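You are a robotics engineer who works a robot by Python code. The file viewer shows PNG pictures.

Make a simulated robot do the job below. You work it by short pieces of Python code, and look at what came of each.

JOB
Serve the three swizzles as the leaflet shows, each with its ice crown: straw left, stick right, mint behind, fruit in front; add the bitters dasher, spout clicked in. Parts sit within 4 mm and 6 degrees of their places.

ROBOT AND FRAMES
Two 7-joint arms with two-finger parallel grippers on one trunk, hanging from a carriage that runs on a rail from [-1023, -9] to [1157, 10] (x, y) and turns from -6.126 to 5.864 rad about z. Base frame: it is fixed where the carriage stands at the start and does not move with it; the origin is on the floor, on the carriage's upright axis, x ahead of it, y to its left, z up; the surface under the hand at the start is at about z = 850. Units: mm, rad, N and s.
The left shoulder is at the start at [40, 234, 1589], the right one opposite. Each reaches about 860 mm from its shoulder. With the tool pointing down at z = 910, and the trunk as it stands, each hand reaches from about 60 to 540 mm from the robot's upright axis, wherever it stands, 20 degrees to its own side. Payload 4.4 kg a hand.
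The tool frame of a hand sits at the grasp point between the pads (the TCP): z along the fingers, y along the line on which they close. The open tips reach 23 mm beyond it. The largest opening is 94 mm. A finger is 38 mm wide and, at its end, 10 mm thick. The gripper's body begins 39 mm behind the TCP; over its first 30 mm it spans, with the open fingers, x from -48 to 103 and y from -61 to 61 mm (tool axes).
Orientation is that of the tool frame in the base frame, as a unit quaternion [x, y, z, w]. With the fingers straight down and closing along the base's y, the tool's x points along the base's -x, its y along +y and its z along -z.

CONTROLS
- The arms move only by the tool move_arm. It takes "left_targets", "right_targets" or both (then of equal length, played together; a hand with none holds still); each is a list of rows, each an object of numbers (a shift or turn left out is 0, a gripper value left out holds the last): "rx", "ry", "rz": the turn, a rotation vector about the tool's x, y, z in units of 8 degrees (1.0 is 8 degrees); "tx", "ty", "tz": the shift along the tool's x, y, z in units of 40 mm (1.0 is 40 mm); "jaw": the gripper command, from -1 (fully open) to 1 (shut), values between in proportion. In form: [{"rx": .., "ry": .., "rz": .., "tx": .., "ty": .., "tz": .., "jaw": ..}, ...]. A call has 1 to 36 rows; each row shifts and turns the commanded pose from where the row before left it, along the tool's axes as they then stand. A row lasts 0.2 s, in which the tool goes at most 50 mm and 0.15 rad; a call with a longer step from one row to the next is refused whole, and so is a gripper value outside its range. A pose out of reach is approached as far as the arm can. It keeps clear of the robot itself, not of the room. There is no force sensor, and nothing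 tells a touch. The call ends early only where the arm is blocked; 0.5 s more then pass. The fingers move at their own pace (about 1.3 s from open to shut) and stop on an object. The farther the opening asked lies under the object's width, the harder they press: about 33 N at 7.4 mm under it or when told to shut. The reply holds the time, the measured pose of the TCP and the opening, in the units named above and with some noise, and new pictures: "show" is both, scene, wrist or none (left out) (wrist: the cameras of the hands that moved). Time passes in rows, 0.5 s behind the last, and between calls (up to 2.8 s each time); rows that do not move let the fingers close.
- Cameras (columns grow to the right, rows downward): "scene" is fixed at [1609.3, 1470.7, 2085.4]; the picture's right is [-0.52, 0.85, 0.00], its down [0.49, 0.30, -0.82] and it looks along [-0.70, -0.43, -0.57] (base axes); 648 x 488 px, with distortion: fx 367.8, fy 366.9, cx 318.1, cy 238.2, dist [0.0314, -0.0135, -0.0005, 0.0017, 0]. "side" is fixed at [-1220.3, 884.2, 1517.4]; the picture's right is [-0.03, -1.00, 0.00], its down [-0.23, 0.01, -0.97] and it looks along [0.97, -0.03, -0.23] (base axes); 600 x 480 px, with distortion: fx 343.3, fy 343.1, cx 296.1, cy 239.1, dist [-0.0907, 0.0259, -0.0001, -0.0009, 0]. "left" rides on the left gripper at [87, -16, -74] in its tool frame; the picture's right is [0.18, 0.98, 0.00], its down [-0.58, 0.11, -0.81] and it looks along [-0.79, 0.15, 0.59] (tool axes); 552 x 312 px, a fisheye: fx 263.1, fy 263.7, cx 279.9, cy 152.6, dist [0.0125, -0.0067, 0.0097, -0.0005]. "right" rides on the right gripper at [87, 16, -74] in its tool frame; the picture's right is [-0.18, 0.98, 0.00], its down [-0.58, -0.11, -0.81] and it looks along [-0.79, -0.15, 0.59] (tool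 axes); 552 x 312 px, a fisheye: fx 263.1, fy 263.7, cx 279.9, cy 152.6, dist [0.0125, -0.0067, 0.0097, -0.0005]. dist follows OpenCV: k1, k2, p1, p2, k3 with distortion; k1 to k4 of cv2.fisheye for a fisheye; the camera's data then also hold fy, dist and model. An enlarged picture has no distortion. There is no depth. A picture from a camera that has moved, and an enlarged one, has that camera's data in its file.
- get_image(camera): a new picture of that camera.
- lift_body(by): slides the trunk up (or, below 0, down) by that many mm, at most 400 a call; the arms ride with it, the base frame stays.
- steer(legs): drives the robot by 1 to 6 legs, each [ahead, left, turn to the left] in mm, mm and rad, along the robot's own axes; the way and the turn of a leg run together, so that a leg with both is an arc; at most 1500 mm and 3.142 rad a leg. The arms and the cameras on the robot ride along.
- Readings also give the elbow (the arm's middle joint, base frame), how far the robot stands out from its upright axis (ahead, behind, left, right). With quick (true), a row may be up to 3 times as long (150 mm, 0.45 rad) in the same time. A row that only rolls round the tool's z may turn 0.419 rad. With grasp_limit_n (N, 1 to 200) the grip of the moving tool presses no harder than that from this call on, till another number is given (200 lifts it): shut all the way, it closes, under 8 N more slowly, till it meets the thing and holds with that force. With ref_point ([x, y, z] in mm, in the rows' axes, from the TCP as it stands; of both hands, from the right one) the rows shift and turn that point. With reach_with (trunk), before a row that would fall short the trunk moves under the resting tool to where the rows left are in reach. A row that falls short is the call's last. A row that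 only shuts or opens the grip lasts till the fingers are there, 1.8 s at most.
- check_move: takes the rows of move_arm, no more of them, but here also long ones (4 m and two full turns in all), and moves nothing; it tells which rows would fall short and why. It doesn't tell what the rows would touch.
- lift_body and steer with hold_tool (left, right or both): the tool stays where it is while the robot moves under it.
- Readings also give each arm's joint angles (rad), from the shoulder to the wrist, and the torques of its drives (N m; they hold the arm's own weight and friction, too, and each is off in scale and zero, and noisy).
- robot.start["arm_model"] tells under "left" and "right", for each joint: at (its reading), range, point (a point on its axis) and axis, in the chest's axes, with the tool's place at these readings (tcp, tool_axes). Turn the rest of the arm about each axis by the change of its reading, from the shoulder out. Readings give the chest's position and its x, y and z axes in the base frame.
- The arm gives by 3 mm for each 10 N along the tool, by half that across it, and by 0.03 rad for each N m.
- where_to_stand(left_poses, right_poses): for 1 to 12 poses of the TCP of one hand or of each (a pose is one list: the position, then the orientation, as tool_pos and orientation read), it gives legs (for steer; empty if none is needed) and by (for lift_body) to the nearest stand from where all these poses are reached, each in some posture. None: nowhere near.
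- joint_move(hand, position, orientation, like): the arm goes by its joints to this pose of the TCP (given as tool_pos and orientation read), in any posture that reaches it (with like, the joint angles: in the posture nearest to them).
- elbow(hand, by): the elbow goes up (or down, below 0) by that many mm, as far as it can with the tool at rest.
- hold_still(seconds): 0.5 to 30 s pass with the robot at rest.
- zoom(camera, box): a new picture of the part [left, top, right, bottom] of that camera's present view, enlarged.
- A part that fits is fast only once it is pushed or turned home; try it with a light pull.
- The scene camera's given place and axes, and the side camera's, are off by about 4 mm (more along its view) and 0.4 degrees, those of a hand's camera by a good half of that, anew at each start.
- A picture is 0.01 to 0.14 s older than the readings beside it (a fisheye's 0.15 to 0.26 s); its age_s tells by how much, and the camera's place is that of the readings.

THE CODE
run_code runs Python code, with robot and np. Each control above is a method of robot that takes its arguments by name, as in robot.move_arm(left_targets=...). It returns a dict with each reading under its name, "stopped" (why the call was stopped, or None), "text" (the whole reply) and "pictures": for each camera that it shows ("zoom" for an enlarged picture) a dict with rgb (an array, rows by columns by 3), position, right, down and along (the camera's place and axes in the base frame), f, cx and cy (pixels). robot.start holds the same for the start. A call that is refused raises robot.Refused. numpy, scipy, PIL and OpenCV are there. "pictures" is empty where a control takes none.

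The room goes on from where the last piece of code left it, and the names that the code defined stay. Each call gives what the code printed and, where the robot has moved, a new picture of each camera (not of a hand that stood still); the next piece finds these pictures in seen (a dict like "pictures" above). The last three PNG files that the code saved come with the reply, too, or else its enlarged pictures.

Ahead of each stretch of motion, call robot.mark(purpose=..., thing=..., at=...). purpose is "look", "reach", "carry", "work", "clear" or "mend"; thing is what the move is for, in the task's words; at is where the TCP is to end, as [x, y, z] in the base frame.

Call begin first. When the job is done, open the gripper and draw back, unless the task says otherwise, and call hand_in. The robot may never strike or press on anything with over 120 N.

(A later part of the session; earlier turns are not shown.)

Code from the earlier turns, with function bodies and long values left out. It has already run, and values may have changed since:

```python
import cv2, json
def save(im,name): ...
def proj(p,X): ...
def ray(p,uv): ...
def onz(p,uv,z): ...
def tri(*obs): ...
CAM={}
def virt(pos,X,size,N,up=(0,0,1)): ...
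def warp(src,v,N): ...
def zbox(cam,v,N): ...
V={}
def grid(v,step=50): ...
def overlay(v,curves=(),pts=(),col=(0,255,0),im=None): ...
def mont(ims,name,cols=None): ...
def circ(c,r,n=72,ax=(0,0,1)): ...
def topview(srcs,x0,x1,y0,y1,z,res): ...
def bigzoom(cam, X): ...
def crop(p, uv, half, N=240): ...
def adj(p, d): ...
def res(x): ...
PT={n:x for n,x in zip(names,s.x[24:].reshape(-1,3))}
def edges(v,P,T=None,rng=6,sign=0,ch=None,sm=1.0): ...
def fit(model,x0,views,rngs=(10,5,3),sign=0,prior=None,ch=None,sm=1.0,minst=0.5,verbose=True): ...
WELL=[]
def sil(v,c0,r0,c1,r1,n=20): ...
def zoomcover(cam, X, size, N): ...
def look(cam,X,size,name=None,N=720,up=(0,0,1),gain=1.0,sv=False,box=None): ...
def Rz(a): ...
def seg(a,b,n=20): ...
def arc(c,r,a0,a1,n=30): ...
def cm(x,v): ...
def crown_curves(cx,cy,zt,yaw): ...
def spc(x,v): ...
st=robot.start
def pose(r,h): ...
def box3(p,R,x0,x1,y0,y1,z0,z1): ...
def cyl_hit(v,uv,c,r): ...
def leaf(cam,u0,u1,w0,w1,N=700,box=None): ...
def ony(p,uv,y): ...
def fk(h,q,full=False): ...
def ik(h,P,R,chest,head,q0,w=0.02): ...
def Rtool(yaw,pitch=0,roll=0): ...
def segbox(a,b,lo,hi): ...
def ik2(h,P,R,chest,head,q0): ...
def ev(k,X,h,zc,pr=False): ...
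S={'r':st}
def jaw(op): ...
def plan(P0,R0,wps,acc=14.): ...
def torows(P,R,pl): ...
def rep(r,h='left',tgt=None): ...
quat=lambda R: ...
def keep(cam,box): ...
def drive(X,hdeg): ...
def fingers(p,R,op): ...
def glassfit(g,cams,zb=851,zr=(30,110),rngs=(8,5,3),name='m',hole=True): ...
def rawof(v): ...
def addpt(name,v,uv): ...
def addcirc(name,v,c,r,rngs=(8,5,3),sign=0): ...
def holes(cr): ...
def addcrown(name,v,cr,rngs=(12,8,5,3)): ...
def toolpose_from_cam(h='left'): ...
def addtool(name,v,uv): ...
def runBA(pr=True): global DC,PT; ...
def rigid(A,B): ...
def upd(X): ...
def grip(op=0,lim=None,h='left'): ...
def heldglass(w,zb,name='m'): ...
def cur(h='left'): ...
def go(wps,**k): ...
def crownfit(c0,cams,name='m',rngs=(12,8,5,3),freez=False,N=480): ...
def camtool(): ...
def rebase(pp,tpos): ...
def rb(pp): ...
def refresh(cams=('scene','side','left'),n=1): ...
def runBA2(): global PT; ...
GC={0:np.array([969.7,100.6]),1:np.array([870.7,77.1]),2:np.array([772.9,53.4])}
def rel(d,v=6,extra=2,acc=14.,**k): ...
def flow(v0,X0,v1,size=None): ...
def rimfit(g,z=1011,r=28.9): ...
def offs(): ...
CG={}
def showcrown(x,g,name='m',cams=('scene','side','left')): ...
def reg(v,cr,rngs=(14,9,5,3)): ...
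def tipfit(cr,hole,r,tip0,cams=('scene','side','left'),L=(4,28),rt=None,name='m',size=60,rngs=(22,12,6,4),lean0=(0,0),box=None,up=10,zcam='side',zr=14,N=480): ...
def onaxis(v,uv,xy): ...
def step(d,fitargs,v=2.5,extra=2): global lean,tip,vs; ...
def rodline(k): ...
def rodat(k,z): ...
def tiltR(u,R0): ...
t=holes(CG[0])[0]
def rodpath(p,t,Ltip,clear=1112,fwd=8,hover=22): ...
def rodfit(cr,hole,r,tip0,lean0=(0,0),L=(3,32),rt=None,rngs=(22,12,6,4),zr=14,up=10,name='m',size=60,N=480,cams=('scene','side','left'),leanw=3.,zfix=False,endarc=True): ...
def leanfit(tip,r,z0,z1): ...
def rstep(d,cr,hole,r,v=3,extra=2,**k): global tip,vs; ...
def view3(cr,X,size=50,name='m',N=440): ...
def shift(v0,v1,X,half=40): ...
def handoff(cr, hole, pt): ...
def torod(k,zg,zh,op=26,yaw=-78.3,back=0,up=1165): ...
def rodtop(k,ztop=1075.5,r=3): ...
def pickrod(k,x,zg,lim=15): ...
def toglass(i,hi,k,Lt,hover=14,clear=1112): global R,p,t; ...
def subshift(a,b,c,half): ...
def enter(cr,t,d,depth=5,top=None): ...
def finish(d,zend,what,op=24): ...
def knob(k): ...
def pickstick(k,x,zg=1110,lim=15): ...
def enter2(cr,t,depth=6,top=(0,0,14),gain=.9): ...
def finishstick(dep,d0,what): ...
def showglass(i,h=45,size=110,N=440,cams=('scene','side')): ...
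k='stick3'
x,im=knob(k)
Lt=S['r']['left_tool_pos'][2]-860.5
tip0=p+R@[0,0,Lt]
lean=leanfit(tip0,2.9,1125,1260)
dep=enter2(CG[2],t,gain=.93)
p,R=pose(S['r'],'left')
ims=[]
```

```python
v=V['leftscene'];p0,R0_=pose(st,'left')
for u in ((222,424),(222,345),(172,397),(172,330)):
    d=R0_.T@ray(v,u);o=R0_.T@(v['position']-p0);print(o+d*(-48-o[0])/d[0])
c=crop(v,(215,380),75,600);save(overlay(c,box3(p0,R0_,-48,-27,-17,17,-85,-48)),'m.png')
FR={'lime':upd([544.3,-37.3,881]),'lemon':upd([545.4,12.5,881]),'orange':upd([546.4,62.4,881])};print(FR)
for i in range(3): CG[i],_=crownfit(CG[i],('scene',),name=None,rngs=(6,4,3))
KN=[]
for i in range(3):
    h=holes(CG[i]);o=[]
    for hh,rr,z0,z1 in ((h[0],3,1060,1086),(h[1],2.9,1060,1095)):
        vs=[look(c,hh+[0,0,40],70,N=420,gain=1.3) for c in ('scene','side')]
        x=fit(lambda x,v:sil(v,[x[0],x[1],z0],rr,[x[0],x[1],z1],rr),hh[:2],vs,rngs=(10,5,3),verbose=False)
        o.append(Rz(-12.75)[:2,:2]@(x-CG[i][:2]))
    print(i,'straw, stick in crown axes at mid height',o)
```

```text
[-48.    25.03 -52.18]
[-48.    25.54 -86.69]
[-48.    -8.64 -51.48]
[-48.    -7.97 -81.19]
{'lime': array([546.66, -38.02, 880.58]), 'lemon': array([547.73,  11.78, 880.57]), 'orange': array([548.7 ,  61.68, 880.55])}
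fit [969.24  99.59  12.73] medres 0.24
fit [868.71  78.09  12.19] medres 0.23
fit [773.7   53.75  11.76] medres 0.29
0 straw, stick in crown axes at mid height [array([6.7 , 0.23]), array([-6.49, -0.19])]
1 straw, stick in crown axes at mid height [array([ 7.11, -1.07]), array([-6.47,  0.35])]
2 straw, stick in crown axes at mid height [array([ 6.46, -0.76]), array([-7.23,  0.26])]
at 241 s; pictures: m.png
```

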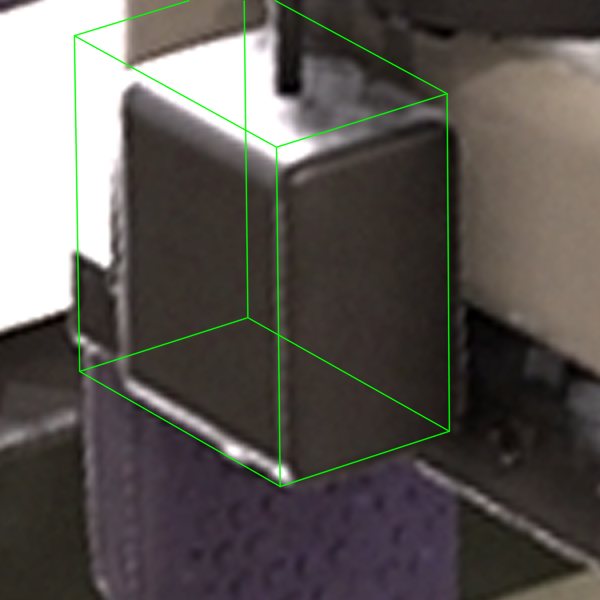

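```python
W=[upd([w[0],w[1],871.3]) for w in WELL];print(W,PT['w0'],PT['w1'])
def survey(cams=('scene','side'),name='m'):
    ims=[]
    for i in range(3):
        vs=[look(c,[W[i][0],W[i][1],930],170,N=600,gain=1.3) for c in ('scene','side')]
        g=fit(lambda q,v:sil(v,[q[0],q[1],885],28.8,[q[0],q[1],985],28.8),GC[i],vs,rngs=(7,4,3),verbose=False)
        x,v2=crownfit(CG[i],cams,freez=True,name=None,rngs=(6,4,3),N=360)
        print(i,'glass-well',g-W[i][:2],'crown-well',x[:2]-W[i][:2],'crown-glass',x[:2]-g,'z',x[2].round(1),'yaw',(x[3]-12.75).round(1))
        ims+=[overlay(v,crown_curves(*x)) for v in v2]
    mont(ims,name,len(cams)*3 if len(cams)==2 else 3)
survey(('scene','side','left'))
```

```text
[array([969.41,  99.02, 872.02]), array([871.74,  76.87, 871.75]), array([774.09,  54.74, 871.49]), array([685.77,  34.69, 871.25])] [968.56  98.5  871.59] [870.93  76.39 871.38]
fit [ 969.47  100.12 1037.88   12.82] medres 0.3
0 glass-well [0.65 2.08] crown-well [0.06 1.1 ] crown-glass [-0.59 -0.99] z 1037.9 yaw 0.1
fit [ 868.82   78.24 1037.65   12.3 ] medres 0.27
1 glass-well [-1.57  0.64] crown-well [-2.92  1.38] crown-glass [-1.35  0.73] z 1037.6 yaw -0.4
fit [ 773.71   53.78 1037.43   11.87] medres 0.25
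2 glass-well [-0.86 -1.03] crown-well [-0.38 -0.96] crown-glass [0.47 0.07] z 1037.4 yaw -0.9
at 241 s; pictures: m.png
```

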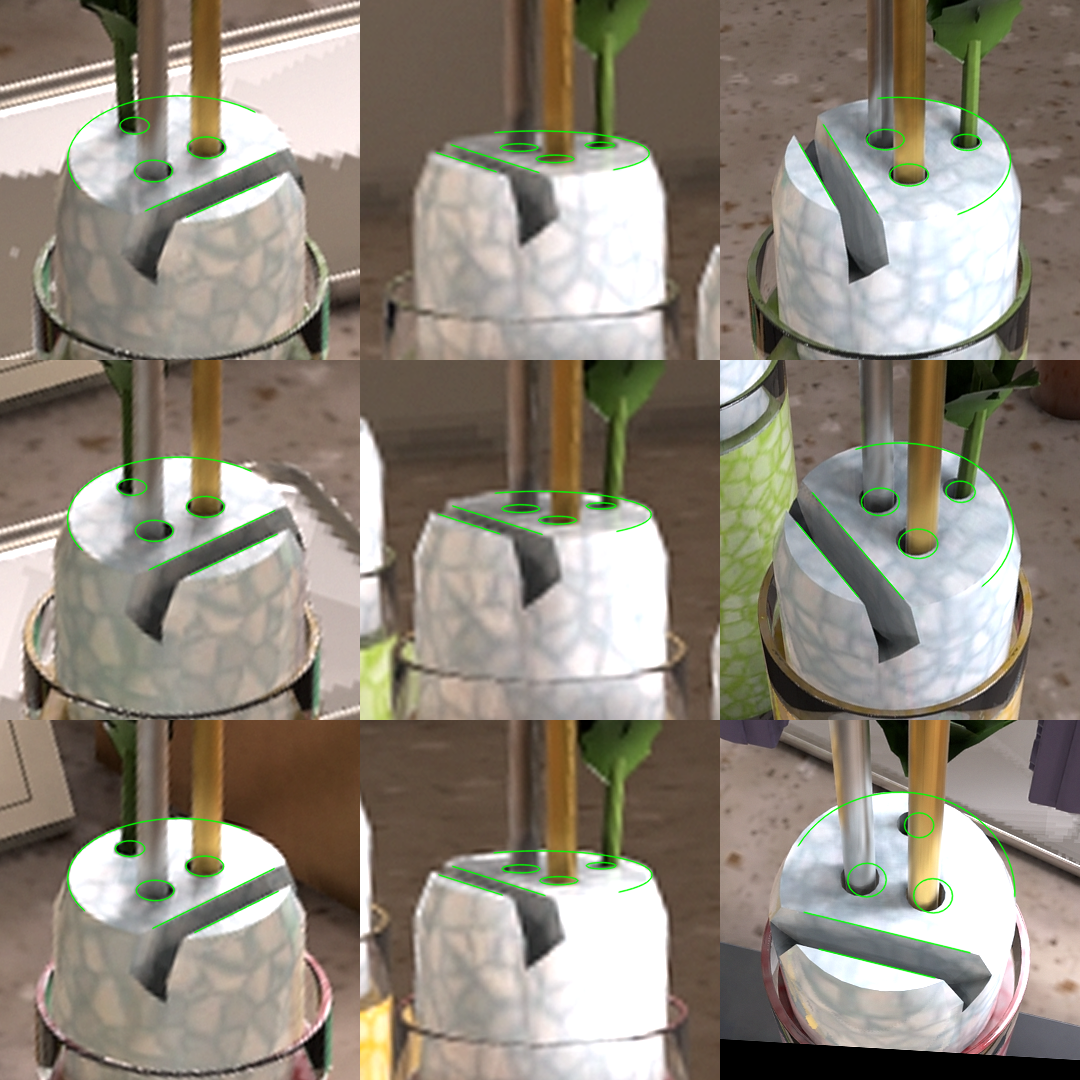

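```python
BY=-1.1
def tofruit(k,up=1178):
    g=FR[k]+Rz(BY)@[32,0,24.5]
    robot.mark(purpose='reach',thing=k+' wheel',at=g.tolist())
    p,R=cur()
    return g,p
g,p=tofruit('lime')
r=go([dict(p=[p[0],p[1],1172],b=20,v=30),dict(p=[650,0,1160],R=Rtool(-45),b=50,op=22),dict(p=g+[0,0,95],R=Rtool(BY),b=25),dict(p=g+[0,0,38],v=16)],extra=2)
refresh()
def disc(c,yaw,r=25,th=2.5,lean=0):
    n=Rz(yaw)@np.array([0,np.cos(np.radians(lean)),-np.sin(np.radians(lean))]);e1=Rz(yaw)@np.array([1.,0,0]);e2=np.cross(e1,n)
    def f(side,a0,a1,N=30):
        a=np.radians(np.linspace(a0,a1,N))[:,None];return np.array(c)+side*th*n+r*(np.cos(a)*e1+np.sin(a)*e2)
    return f
def fruitfit(k,name='m'):
    c0=FR[k];v=look('left',c0+[0,0,10],80,N=560,gain=1.2)
    def m(x,v):
        f=disc(c0+[x[0],x[1],0],BY+x[2],lean=x[3]);return [f(1,80,175),f(-1,30,175)]
    x=fit(m,[0,0,0,0],[v],rngs=(16,10,6,3),prior=lambda x:[x[2]*3,x[3]*3])
    return x,overlay(v,m(x,v))
x,im=fruitfit('lime');mont([cv2.resize(q,(560,560)) for q in showglass(2)]+[im],'m')
```

```text
20 rows t=245.1 stopped=None p=[575.6 -40.2 945.2] op=21.9 q=[0.295, 0.445, -1.318, 1.511, 0.435, -1.187, 1.641] el=[593.4, 252.6, 1254.0] chest=[280.8, 1.2, 1588.8]
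   err mm [-3.05 -1.56  2.12] deg [0.23 0.34 0.18]
fit [-0.4  -1.97 -0.43  1.31] medres 0.19
at 245 s; pictures: scene, left, side, m.png
```

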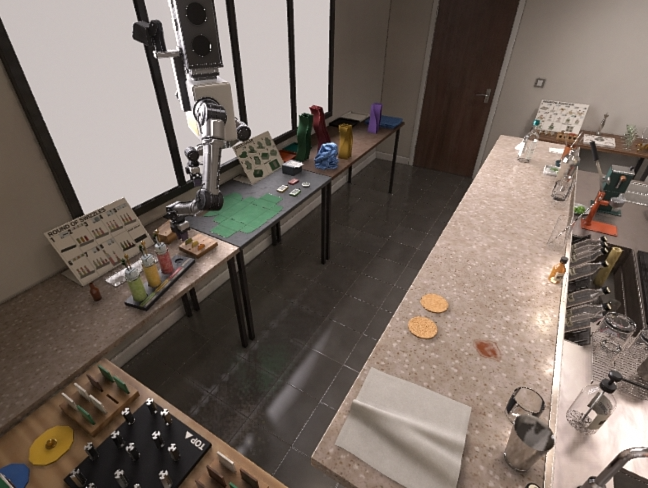

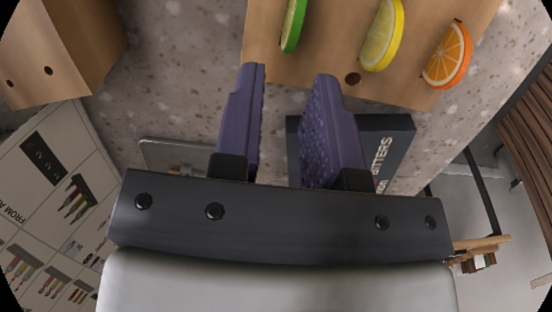

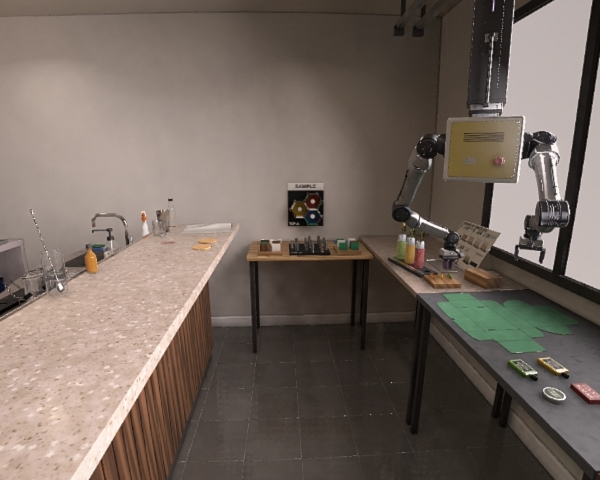

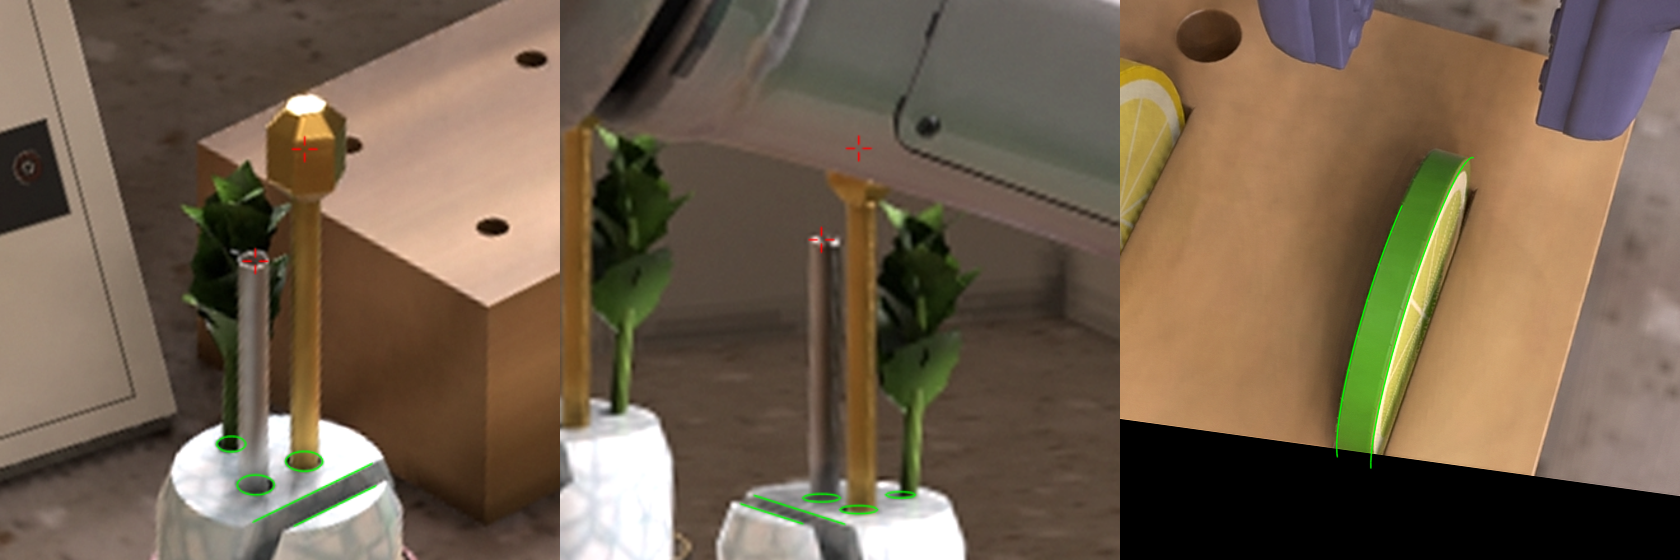

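```python
r=go([dict(p=g+[x[0],x[1]+.2,0],R=Rtool(BY),v=14)])
r=grip(0,lim=15)
refresh();p,R=pose(S['r'],'left')
ims=[]
for c in ('scene','side'):
    v=look(c,FR['lime']+[15,0,12],90,'f'+c,N=540,gain=1.3);f=disc(FR['lime'],BY);ims.append(overlay(v,[f(1,0,180)]+fingers(p,R,5)))
v=look('left',FR['lime']+[10,0,10],80,N=540,gain=1.3);ims.append(v['rgb'])
mont(ims,'m')
```

```text
4 rows t=246.4 stopped=None p=[580.  -38.6 904.9] op=21.9 q=[0.284, 0.387, -1.314, 1.337, 0.435, -1.075, 1.59] el=[580.7, 232.1, 1244.7] chest=[280.9, 1.2, 1588.8]
   err mm [ 1.75  1.81 -0.18] deg [ 0.12  0.34 -0.05]
t=247.7 stopped=None p=[579.8 -38.6 904.9] op=4.4 q=[0.284, 0.387, -1.314, 1.337, 0.435, -1.075, 1.59] el=[580.7, 232.1, 1244.7] chest=[280.9, 1.2, 1588.8]
at 248 s; pictures: scene, left, side, m.png
```

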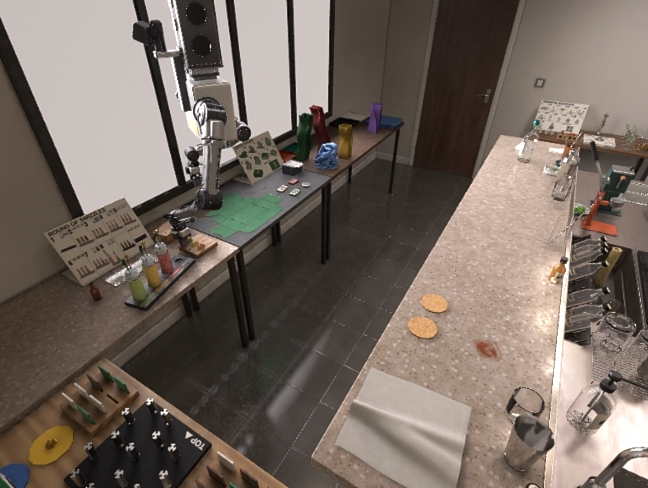

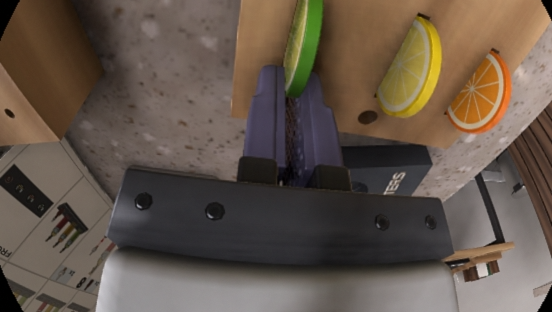

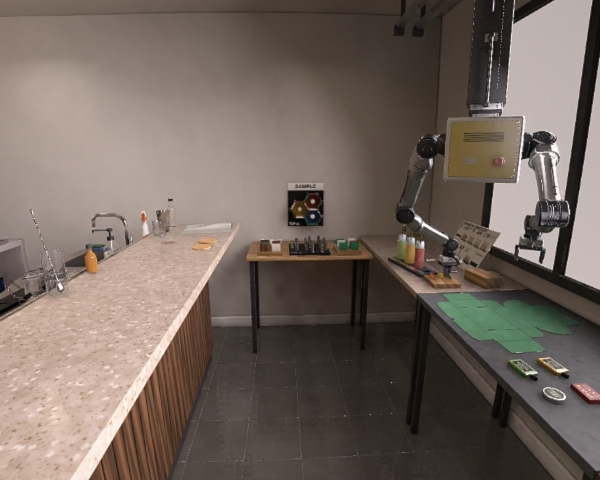

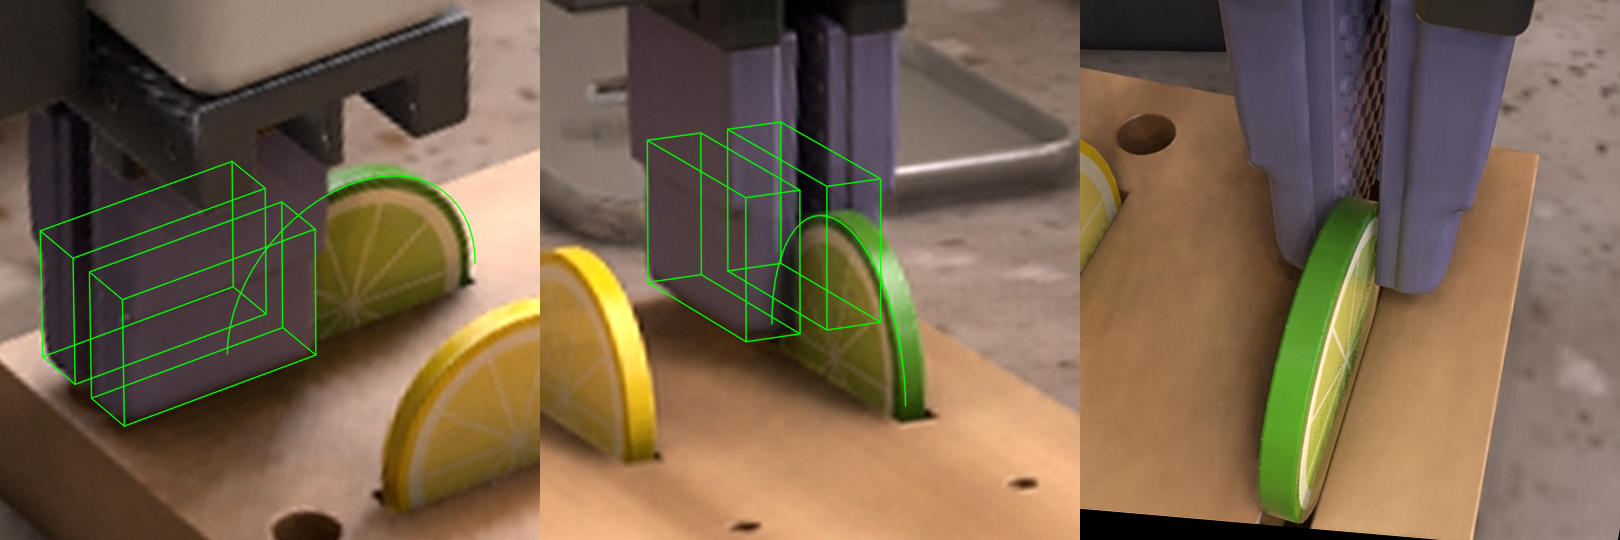

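```python
def cf(i,x,y,z): return np.array(CG[i][:3])+Rz(CG[i][3])@np.array([x,y,z],float)
def fruitcarry(i,k):
    p,R=cur();Rp=Rtool(CG[i][3])
    robot.mark(purpose='carry',thing=f"{k} wheel into the front slot of the {['absinthe','pineapple','cherry'][i]} crown",at=cf(i,32.5,13,30).tolist())
    e=cf(2,-85,55,76)
    wp=[dict(p=p+[0,0,28],v=12,b=4),dict(p=p+[0,0,85],b=40),dict(p=e,R=Rp,b=45),dict(p=cf(i,35,50,76),b=25),dict(p=cf(i,35,13.5,76),b=6,v=18),dict(p=cf(i,35,13.5,62),v=6)]
    r=go(wp,extra=2);refresh();return r
r=fruitcarry(0,'lime')
def wheelfit(i,c0,rngs=(20,10,5,3),name='m',cams=('scene','side','left'),full=True,x0=None,zlow=None):
    cr=CG[i];vs=[]
    for c in cams:
        v=look(c,cf(i,4,10,max(8,c0[2]-cr[2]-18)),84,N=560,gain=1.2,box=None if c!='left' else [225,0,355,int(min(130,proj(CAM['left'],cf(i,25,13,0))[0][1]+45))])
        try: w,d=reg(v,cr,rngs=(12,8,5,3))
        except Exception as e: w,d=v,None
        vs.append(w);print(' reg',c,d,end=';')
    def m(x,v):
        f=disc(x[:3],cr[3]+x[3],r=24.3,lean=x[4])
        if v['cam']=='left': return [f(-1,60,200),f(1,75,200)]
        if v['cam']=='scene': return [f(1,185,320)]
        return [f(1,275,340),f(-1,170,255),f(1,170,255)]
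    x=fit(m,np.r_[c0,0,0] if x0 is None else x0,vs,rngs=rngs,prior=lambda x:[x[3]*2,x[4]*2],sm=1.5,verbose=False)
    loc=Rz(-cr[3])@(x[:3]-cr[:3]);print('\n wheel in crown axes',loc,'yaw,lean',x[3:])
    mont([overlay(v,m(x,v),col=(255,0,255),im=overlay(v,crown_curves(*cr),col=(255,255,0))) for v in vs],name)
    return x,loc
p,R=pose(S['r'],'left');xw,loc=wheelfit(0,p+R@[32.5,0,24.3])
```

```text
24 rows t=252.7 stopped=None p=[ 999.9  121.1 1097.8] op=4.4 q=[0.787, 0.684, -0.988, 0.853, 1.101, -1.22, 0.813] el=[735.6, 264.5, 1383.7] chest=[280.6, 1.7, 1589.5]
   err mm [-0.5   0.62 -1.77] deg [0.09 0.24 0.13]
 reg scene [0.05 0.04]; reg side [0.66 0.09]; reg left [-1.55 -0.62];
 wheel in crown axes [ 3.24 14.1  39.25] yaw,lean [-1.38 -0.79]
at 253 s; pictures: scene, left, side, m.png
```

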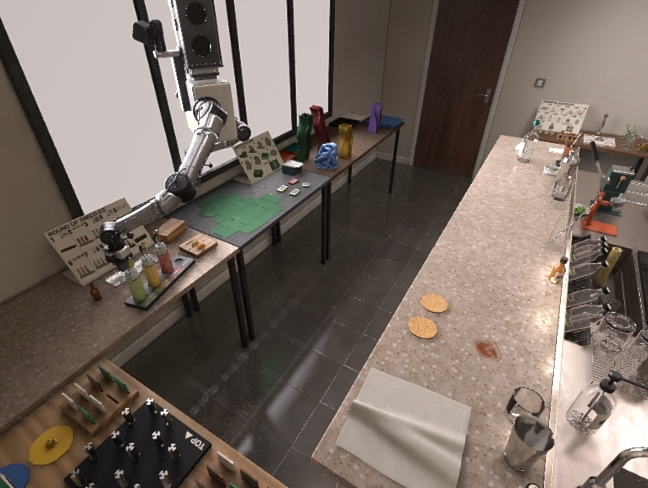

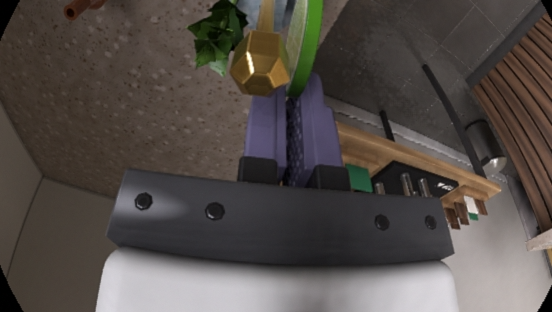

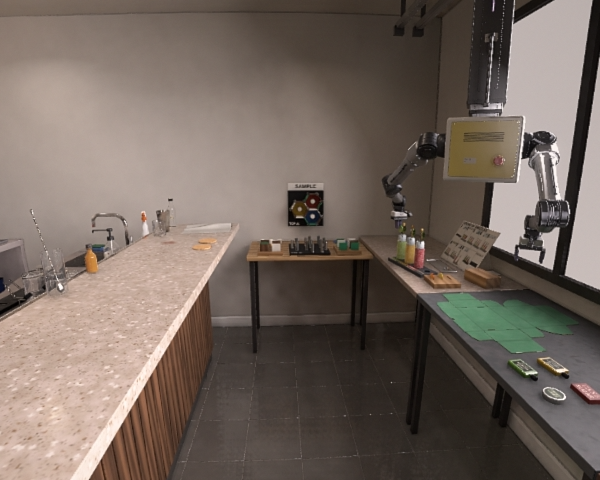

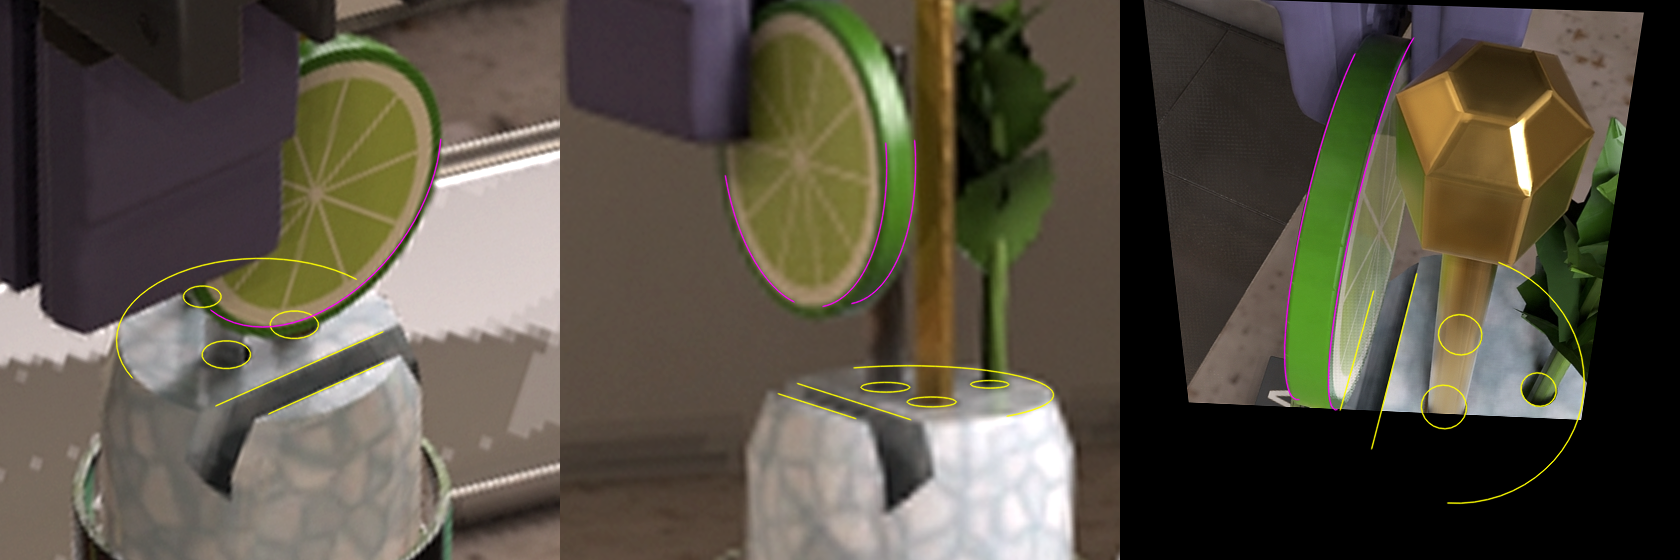

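```python
import inspect
refresh()
i=0
vs=[look(c,cf(i,4,10,22),84,N=640,gain=1.3,box=None if c!='left' else [225,0,355,130]) for c in ('scene','side','left')]
mont([v['rgb'] for v in vs],'m')
print(cur())
```

```text
(array([ 999.9,  121.1, 1097.8]), array([[-0.98, -0.22,  0.  ],
       [-0.22,  0.98,  0.  ],
       [-0.  ,  0.  , -1.  ]]))
at 253 s; pictures: m.png
```

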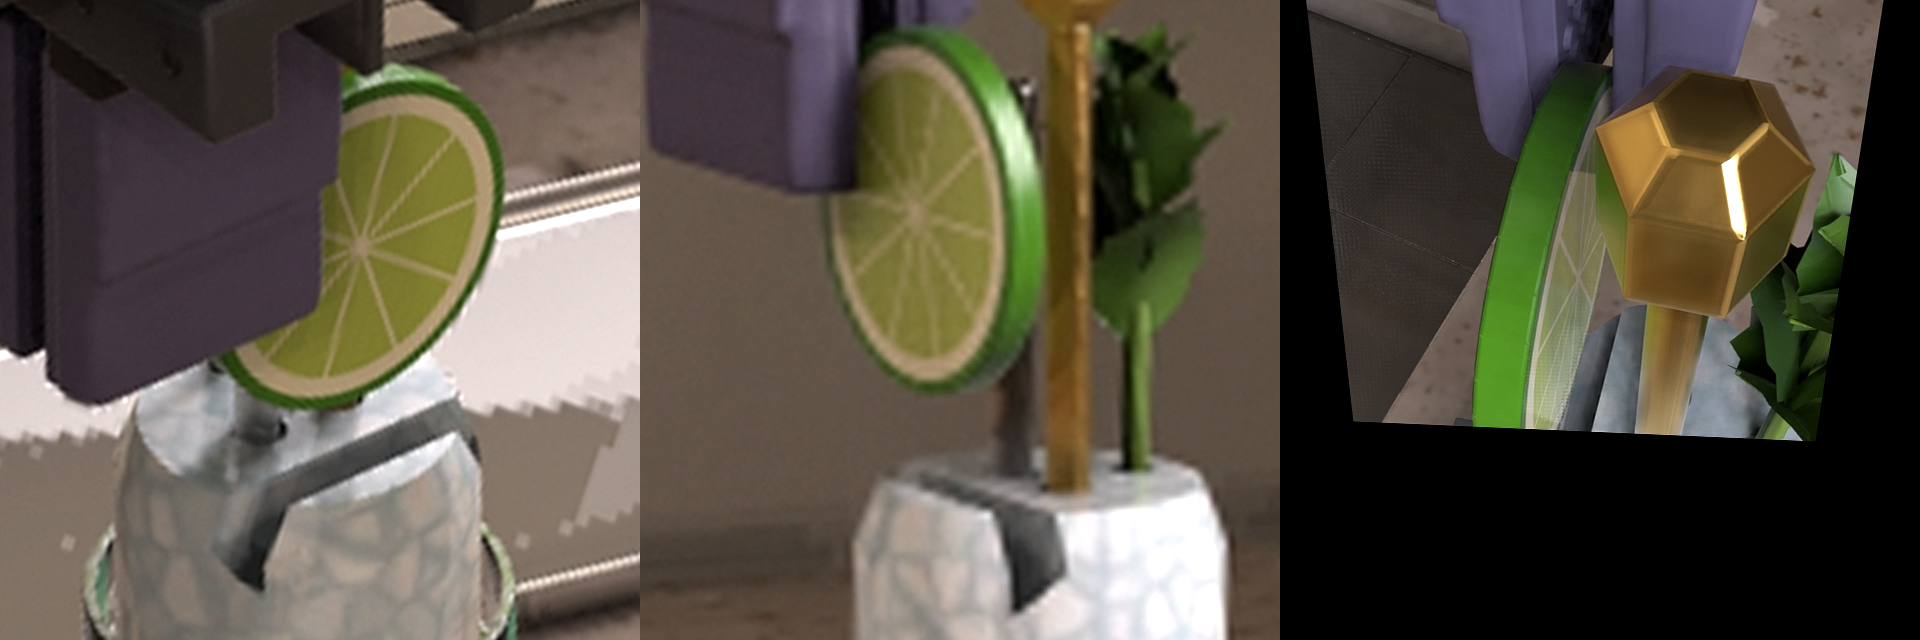

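```python
cr=CG[0]
ws=[reg(v,cr,rngs=(12,8,5,3)) for v in vs[:2]];print([w[1] for w in ws]);ws=[w[0] for w in ws]
try:
    X=tri([(ws[0],(360,245.5)),(ws[1],(276,213))])
except Exception as e: print(e)
print(X)
Xs=X[0] if isinstance(X,tuple) else X
loc=Rz(-cr[3])@(Xs-cr[:3]);print(loc)
c=Xs-Rz(cr[3])@[0,2.5,0]
f=disc(c,cr[3],r=24.8)
mont([overlay(v,[f(1,0,360,80),f(-1,0,360,80)],col=(255,0,255),im=overlay(v,crown_curves(*cr),col=(255,255,0))) for v in ws+[vs[2]]],'m')
```

```text
[array([0.01, 0.01]), array([0.6 , 0.28])]
'tuple' object has no attribute 'get'
290
[-620.58  335.4  -747.57]
at 253 s; pictures: m.png
```

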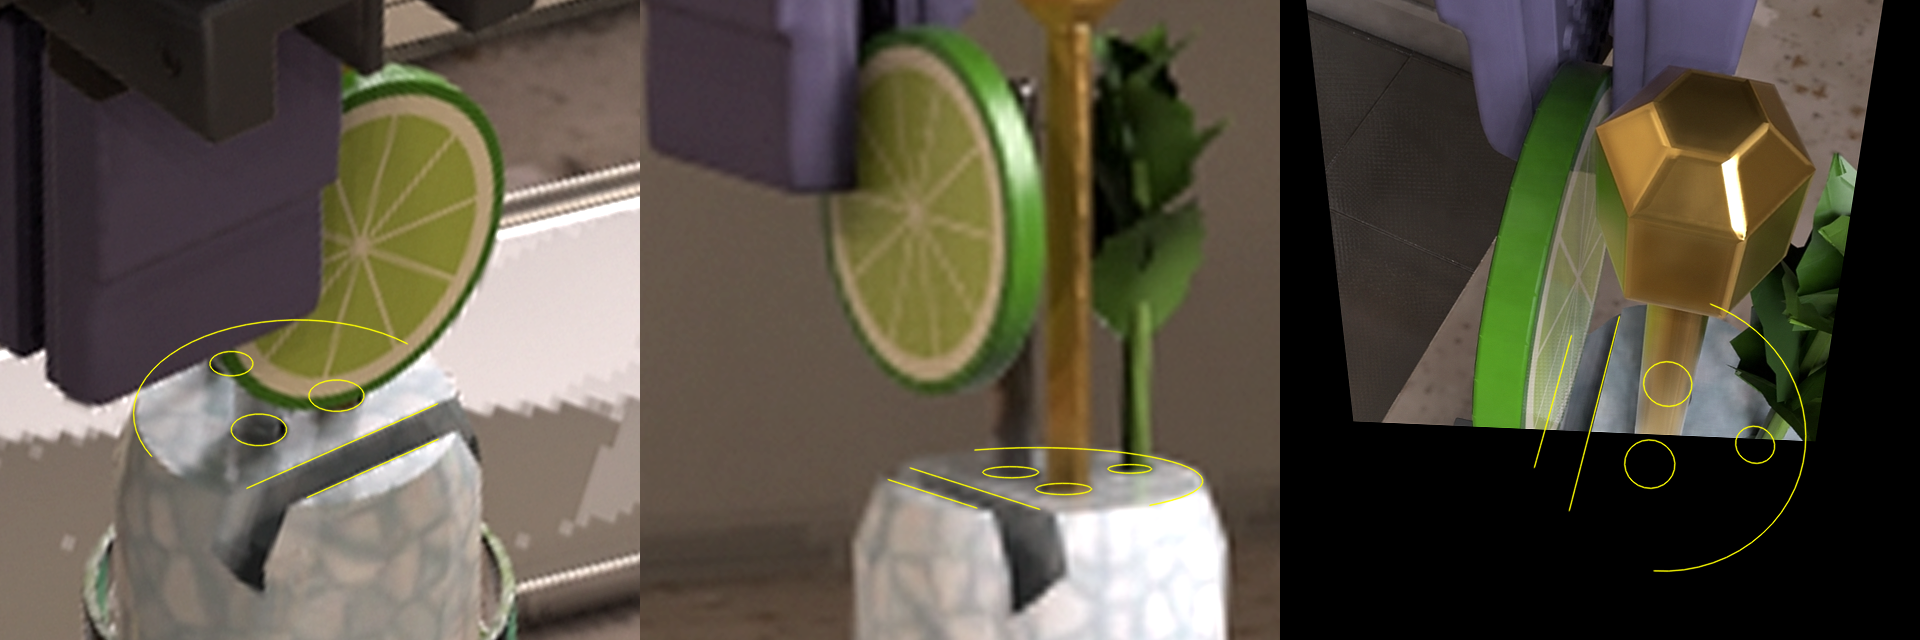

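```python
Xs,res=tri((ws[0],(360,245.5)),(ws[1],(276,213)));print(Xs,res)
loc=Rz(-cr[3])@(Xs-cr[:3]);print(loc)
c=Xs-Rz(cr[3])@[0,2.5,0]
f=disc(c,cr[3],r=24.8)
mont([overlay(v,[f(1,0,360,80),f(-1,0,360,80)],col=(255,0,255),im=overlay(v,crown_curves(*cr),col=(255,255,0))) for v in ws+[vs[2]]],'m')
```

```text
[ 968.16  116.78 1074.58] [0.04 0.04]
[ 2.74 16.99 37.01]
at 253 s; pictures: m.png
```

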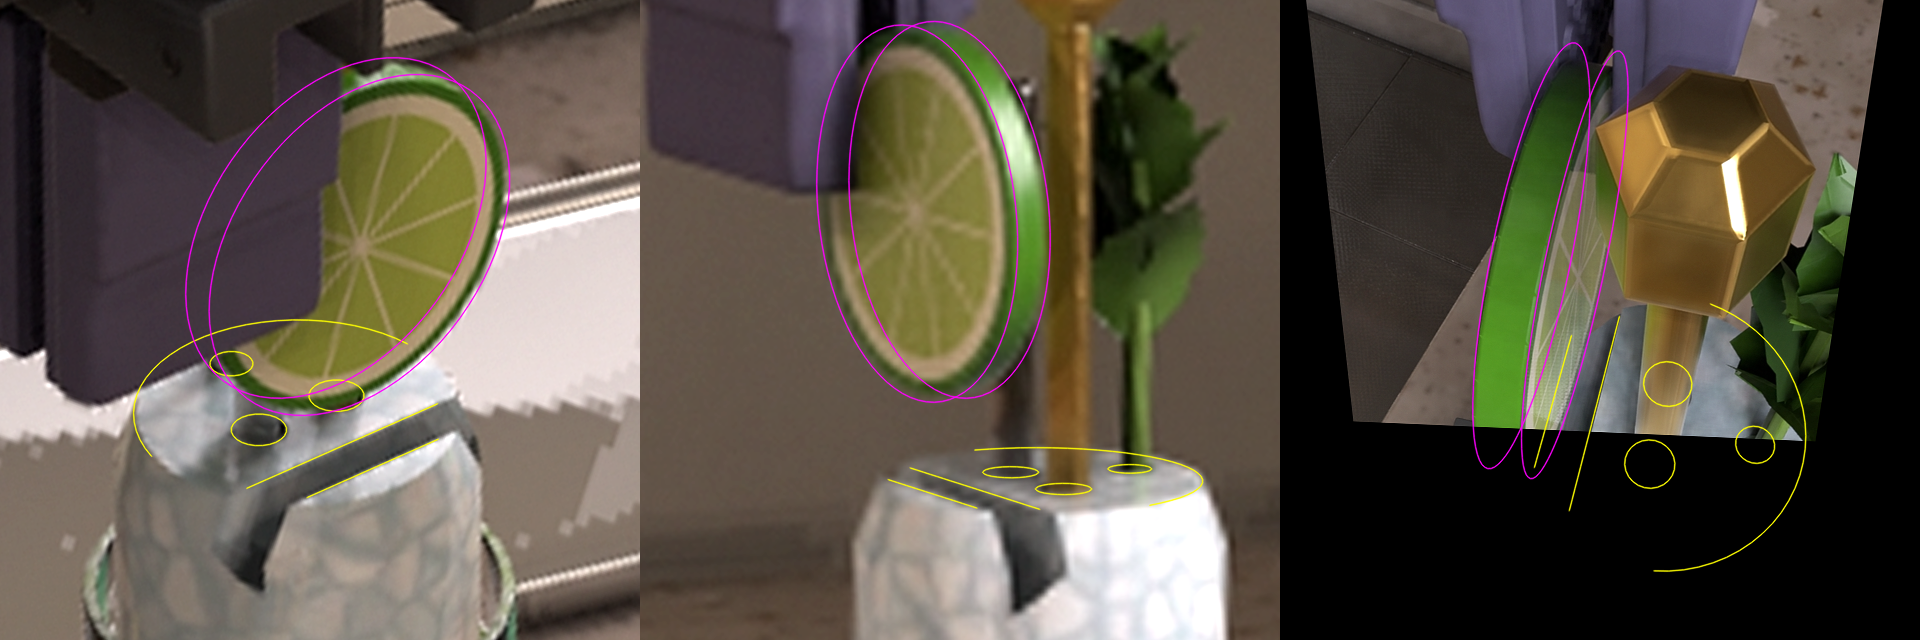

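```python
def wheelfit2(i,loc0,rngs=(6,4,3),name='m',cams=('scene','side','left'),r=24.0,N=600,zc=None):
    cr=CG[i];vs=[]
    for c in cams:
        v=look(c,cf(i,4,10,max(4,loc0[2]-16) if zc is None else zc),84,N=N,gain=1.3,box=None if c!='left' else [205,0,365,int(min(150,proj(CAM['left'],cf(i,25,13,0))[0][1]+55))])
        try: w,d=reg(v,cr,rngs=(8,5,3))
        except Exception as e: w,d=v,None
        vs.append(w);print(' reg',c,d,end=';')
    def m(x,v):
        f=disc(x[:3],cr[3]+x[3],r=r,lean=x[4])
        if v['cam']=='left': return [f(-1,60,200),f(1,75,200)]
        if v['cam']=='scene': return [f(1,110,255 if loc0[2]>20 else 200)]
        return [f(1,-10,110) ,f(-1,85,200)]
    x=fit(m,np.r_[cf(i,*loc0),0,0],vs,rngs=rngs,prior=lambda x:[x[3]*2,x[4]*2],sm=1.5,verbose=False)
    loc=Rz(-cr[3])@(x[:3]-cr[:3]);print('\n wheel in crown axes',loc,'yaw,lean',x[3:])
    mont([overlay(v,m(x,v),col=(255,0,255),im=overlay(v,crown_curves(*cr),col=(255,255,0))) for v in vs],name)
    return x,loc,vs
Rc=Rz(CG[0][3])
r=rel([Rc@[-2.4,-1.35,-4],Rc@[-2.4,-1.35,-9.5]],v=4)
refresh()
x,loc,vs=wheelfit2(0,[0.3,13.1,27.5])
```

```text
5 rows t=253.8 stopped=None p=[ 998.   119.3 1087.1] op=4.4 q=[0.782, 0.665, -0.988, 0.826, 1.096, -1.203, 0.805] el=[732.4, 257.9, 1381.3] chest=[280.6, 1.7, 1589.5]
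   err mm [ 0.14  0.05 -1.2 ] deg [0.09 0.24 0.13]
 reg scene [-0.13  0.02]; reg side [0.63 0.22]; reg left [-0.36  0.36];
 wheel in crown axes [ 0.46 12.1  27.73] yaw,lean [-0.66 -0.06]
at 254 s; pictures: scene, left, side, m.png
```

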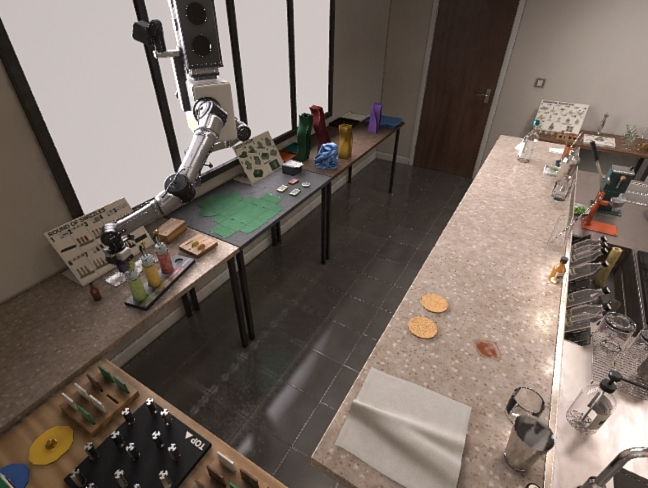

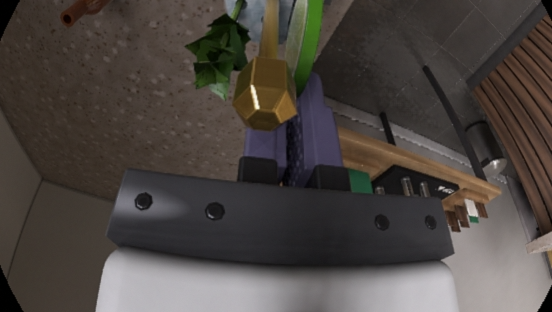

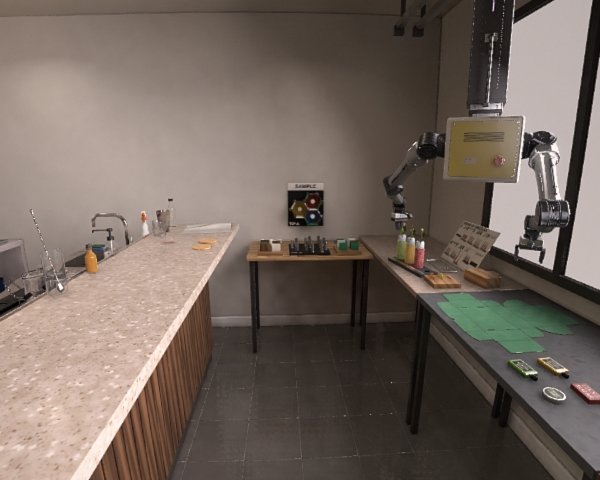

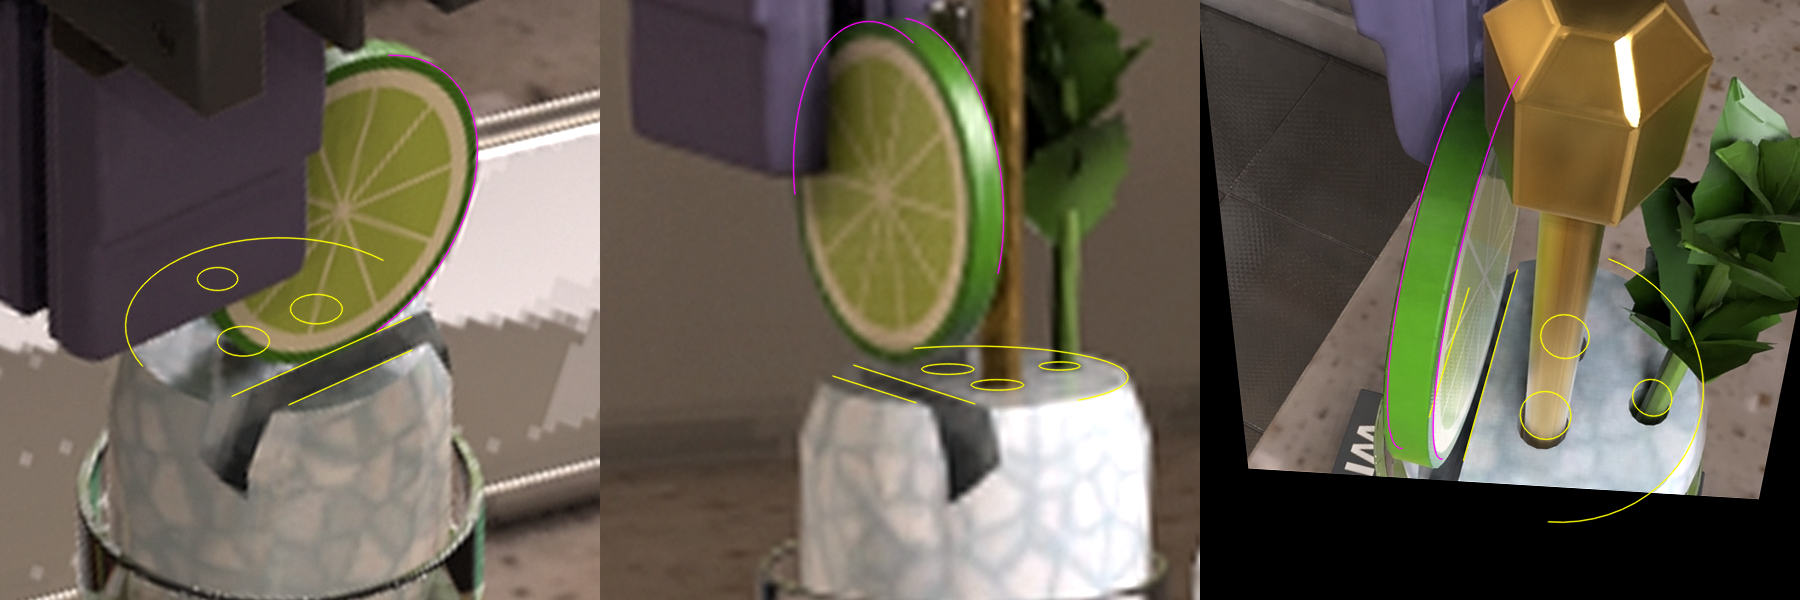

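```python
def star(i,vs,a,b):
    cr=CG[i];Xs,res=tri((vs[0],a),(vs[1],b));loc=Rz(-cr[3])@(Xs-cr[:3])-[0,2.5,0];print('star centre',loc,res);return loc
l=star(0,vs,(342,211),(282,192.5))
v=look('left',cf(0,0,11,3),50,N=800,gain=1.3,box=[225,0,355,80])
f=disc(cf(0,*l),CG[0][3],r=24)
a=overlay(v,[f(-1,0,360,200),f(1,0,360,200)],col=(255,0,255),im=overlay(v,crown_curves(*CG[0]),col=(255,255,0)))
mont([v['rgb'],a],'m')
```

```text
star centre [ 0.37 12.24 27.64] [0.11 0.11]
at 254 s; pictures: m.png
```

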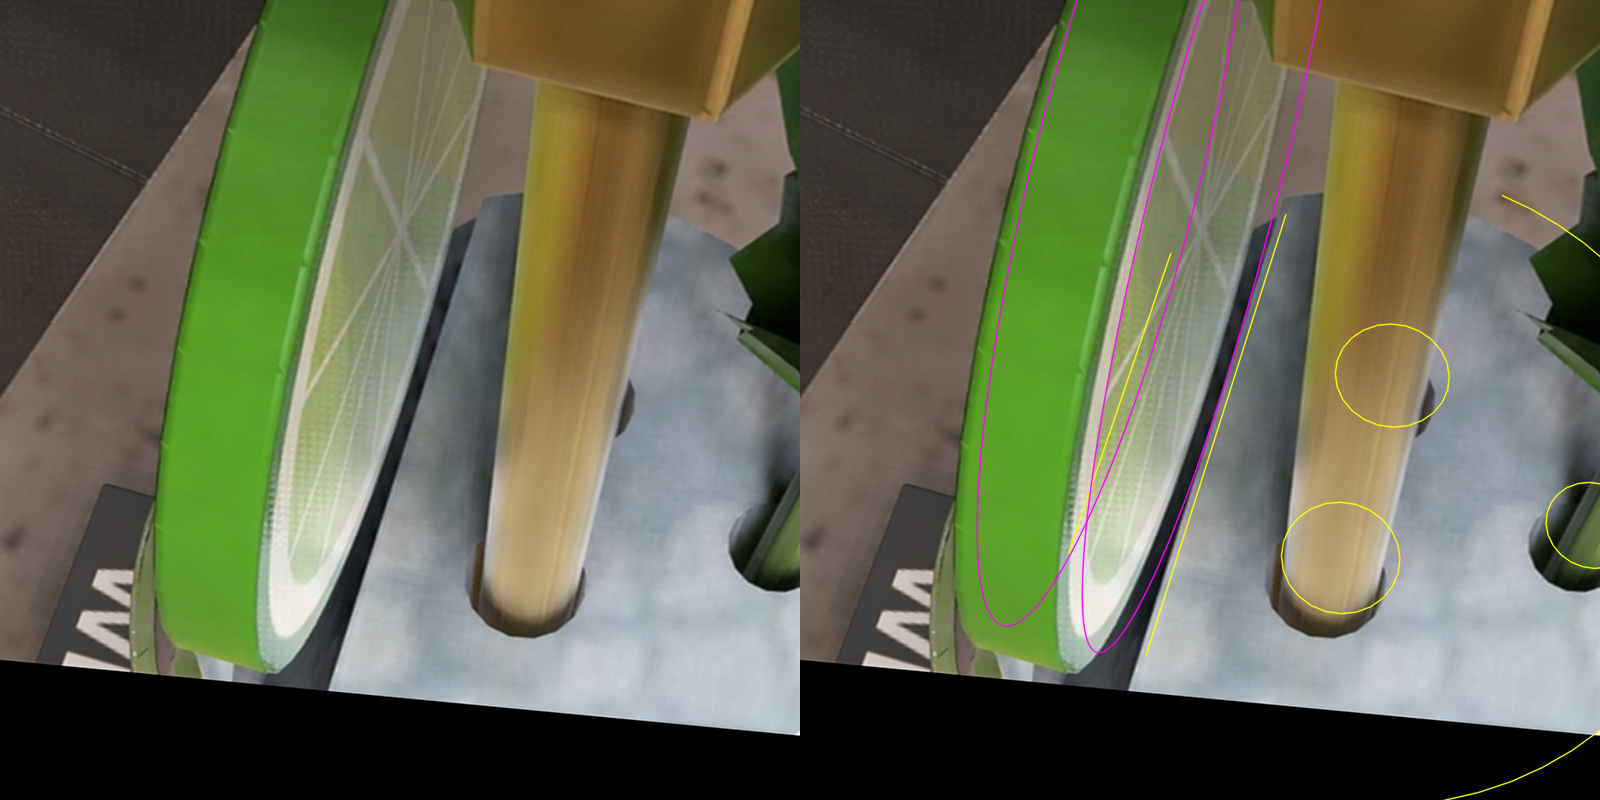

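```python
r=rel([Rc@[0,0.4,-2],Rc@[0,0.4,-12]],v=4)
refresh()
x,loc,vs=wheelfit2(0,[0.3,12.8,15.6],zc=6)
```

```text
6 rows t=255.1 stopped=None p=[ 997.7  119.1 1076.8] op=4.4 q=[0.778, 0.642, -0.986, 0.778, 1.094, -1.178, 0.78] el=[733.4, 248.8, 1378.1] chest=[280.6, 1.7, 1589.5]
   err mm [-0.21 -0.59  1.7 ] deg [0.09 0.24 0.13]
 reg scene [0.57 0.3 ]; reg side [0.68 0.28]; reg left [-1.04 -0.56];
 wheel in crown axes [-0.53 13.32 16.37] yaw,lean [ 0.07 -0.62]
at 255 s; pictures: scene, left, side, m.png
```

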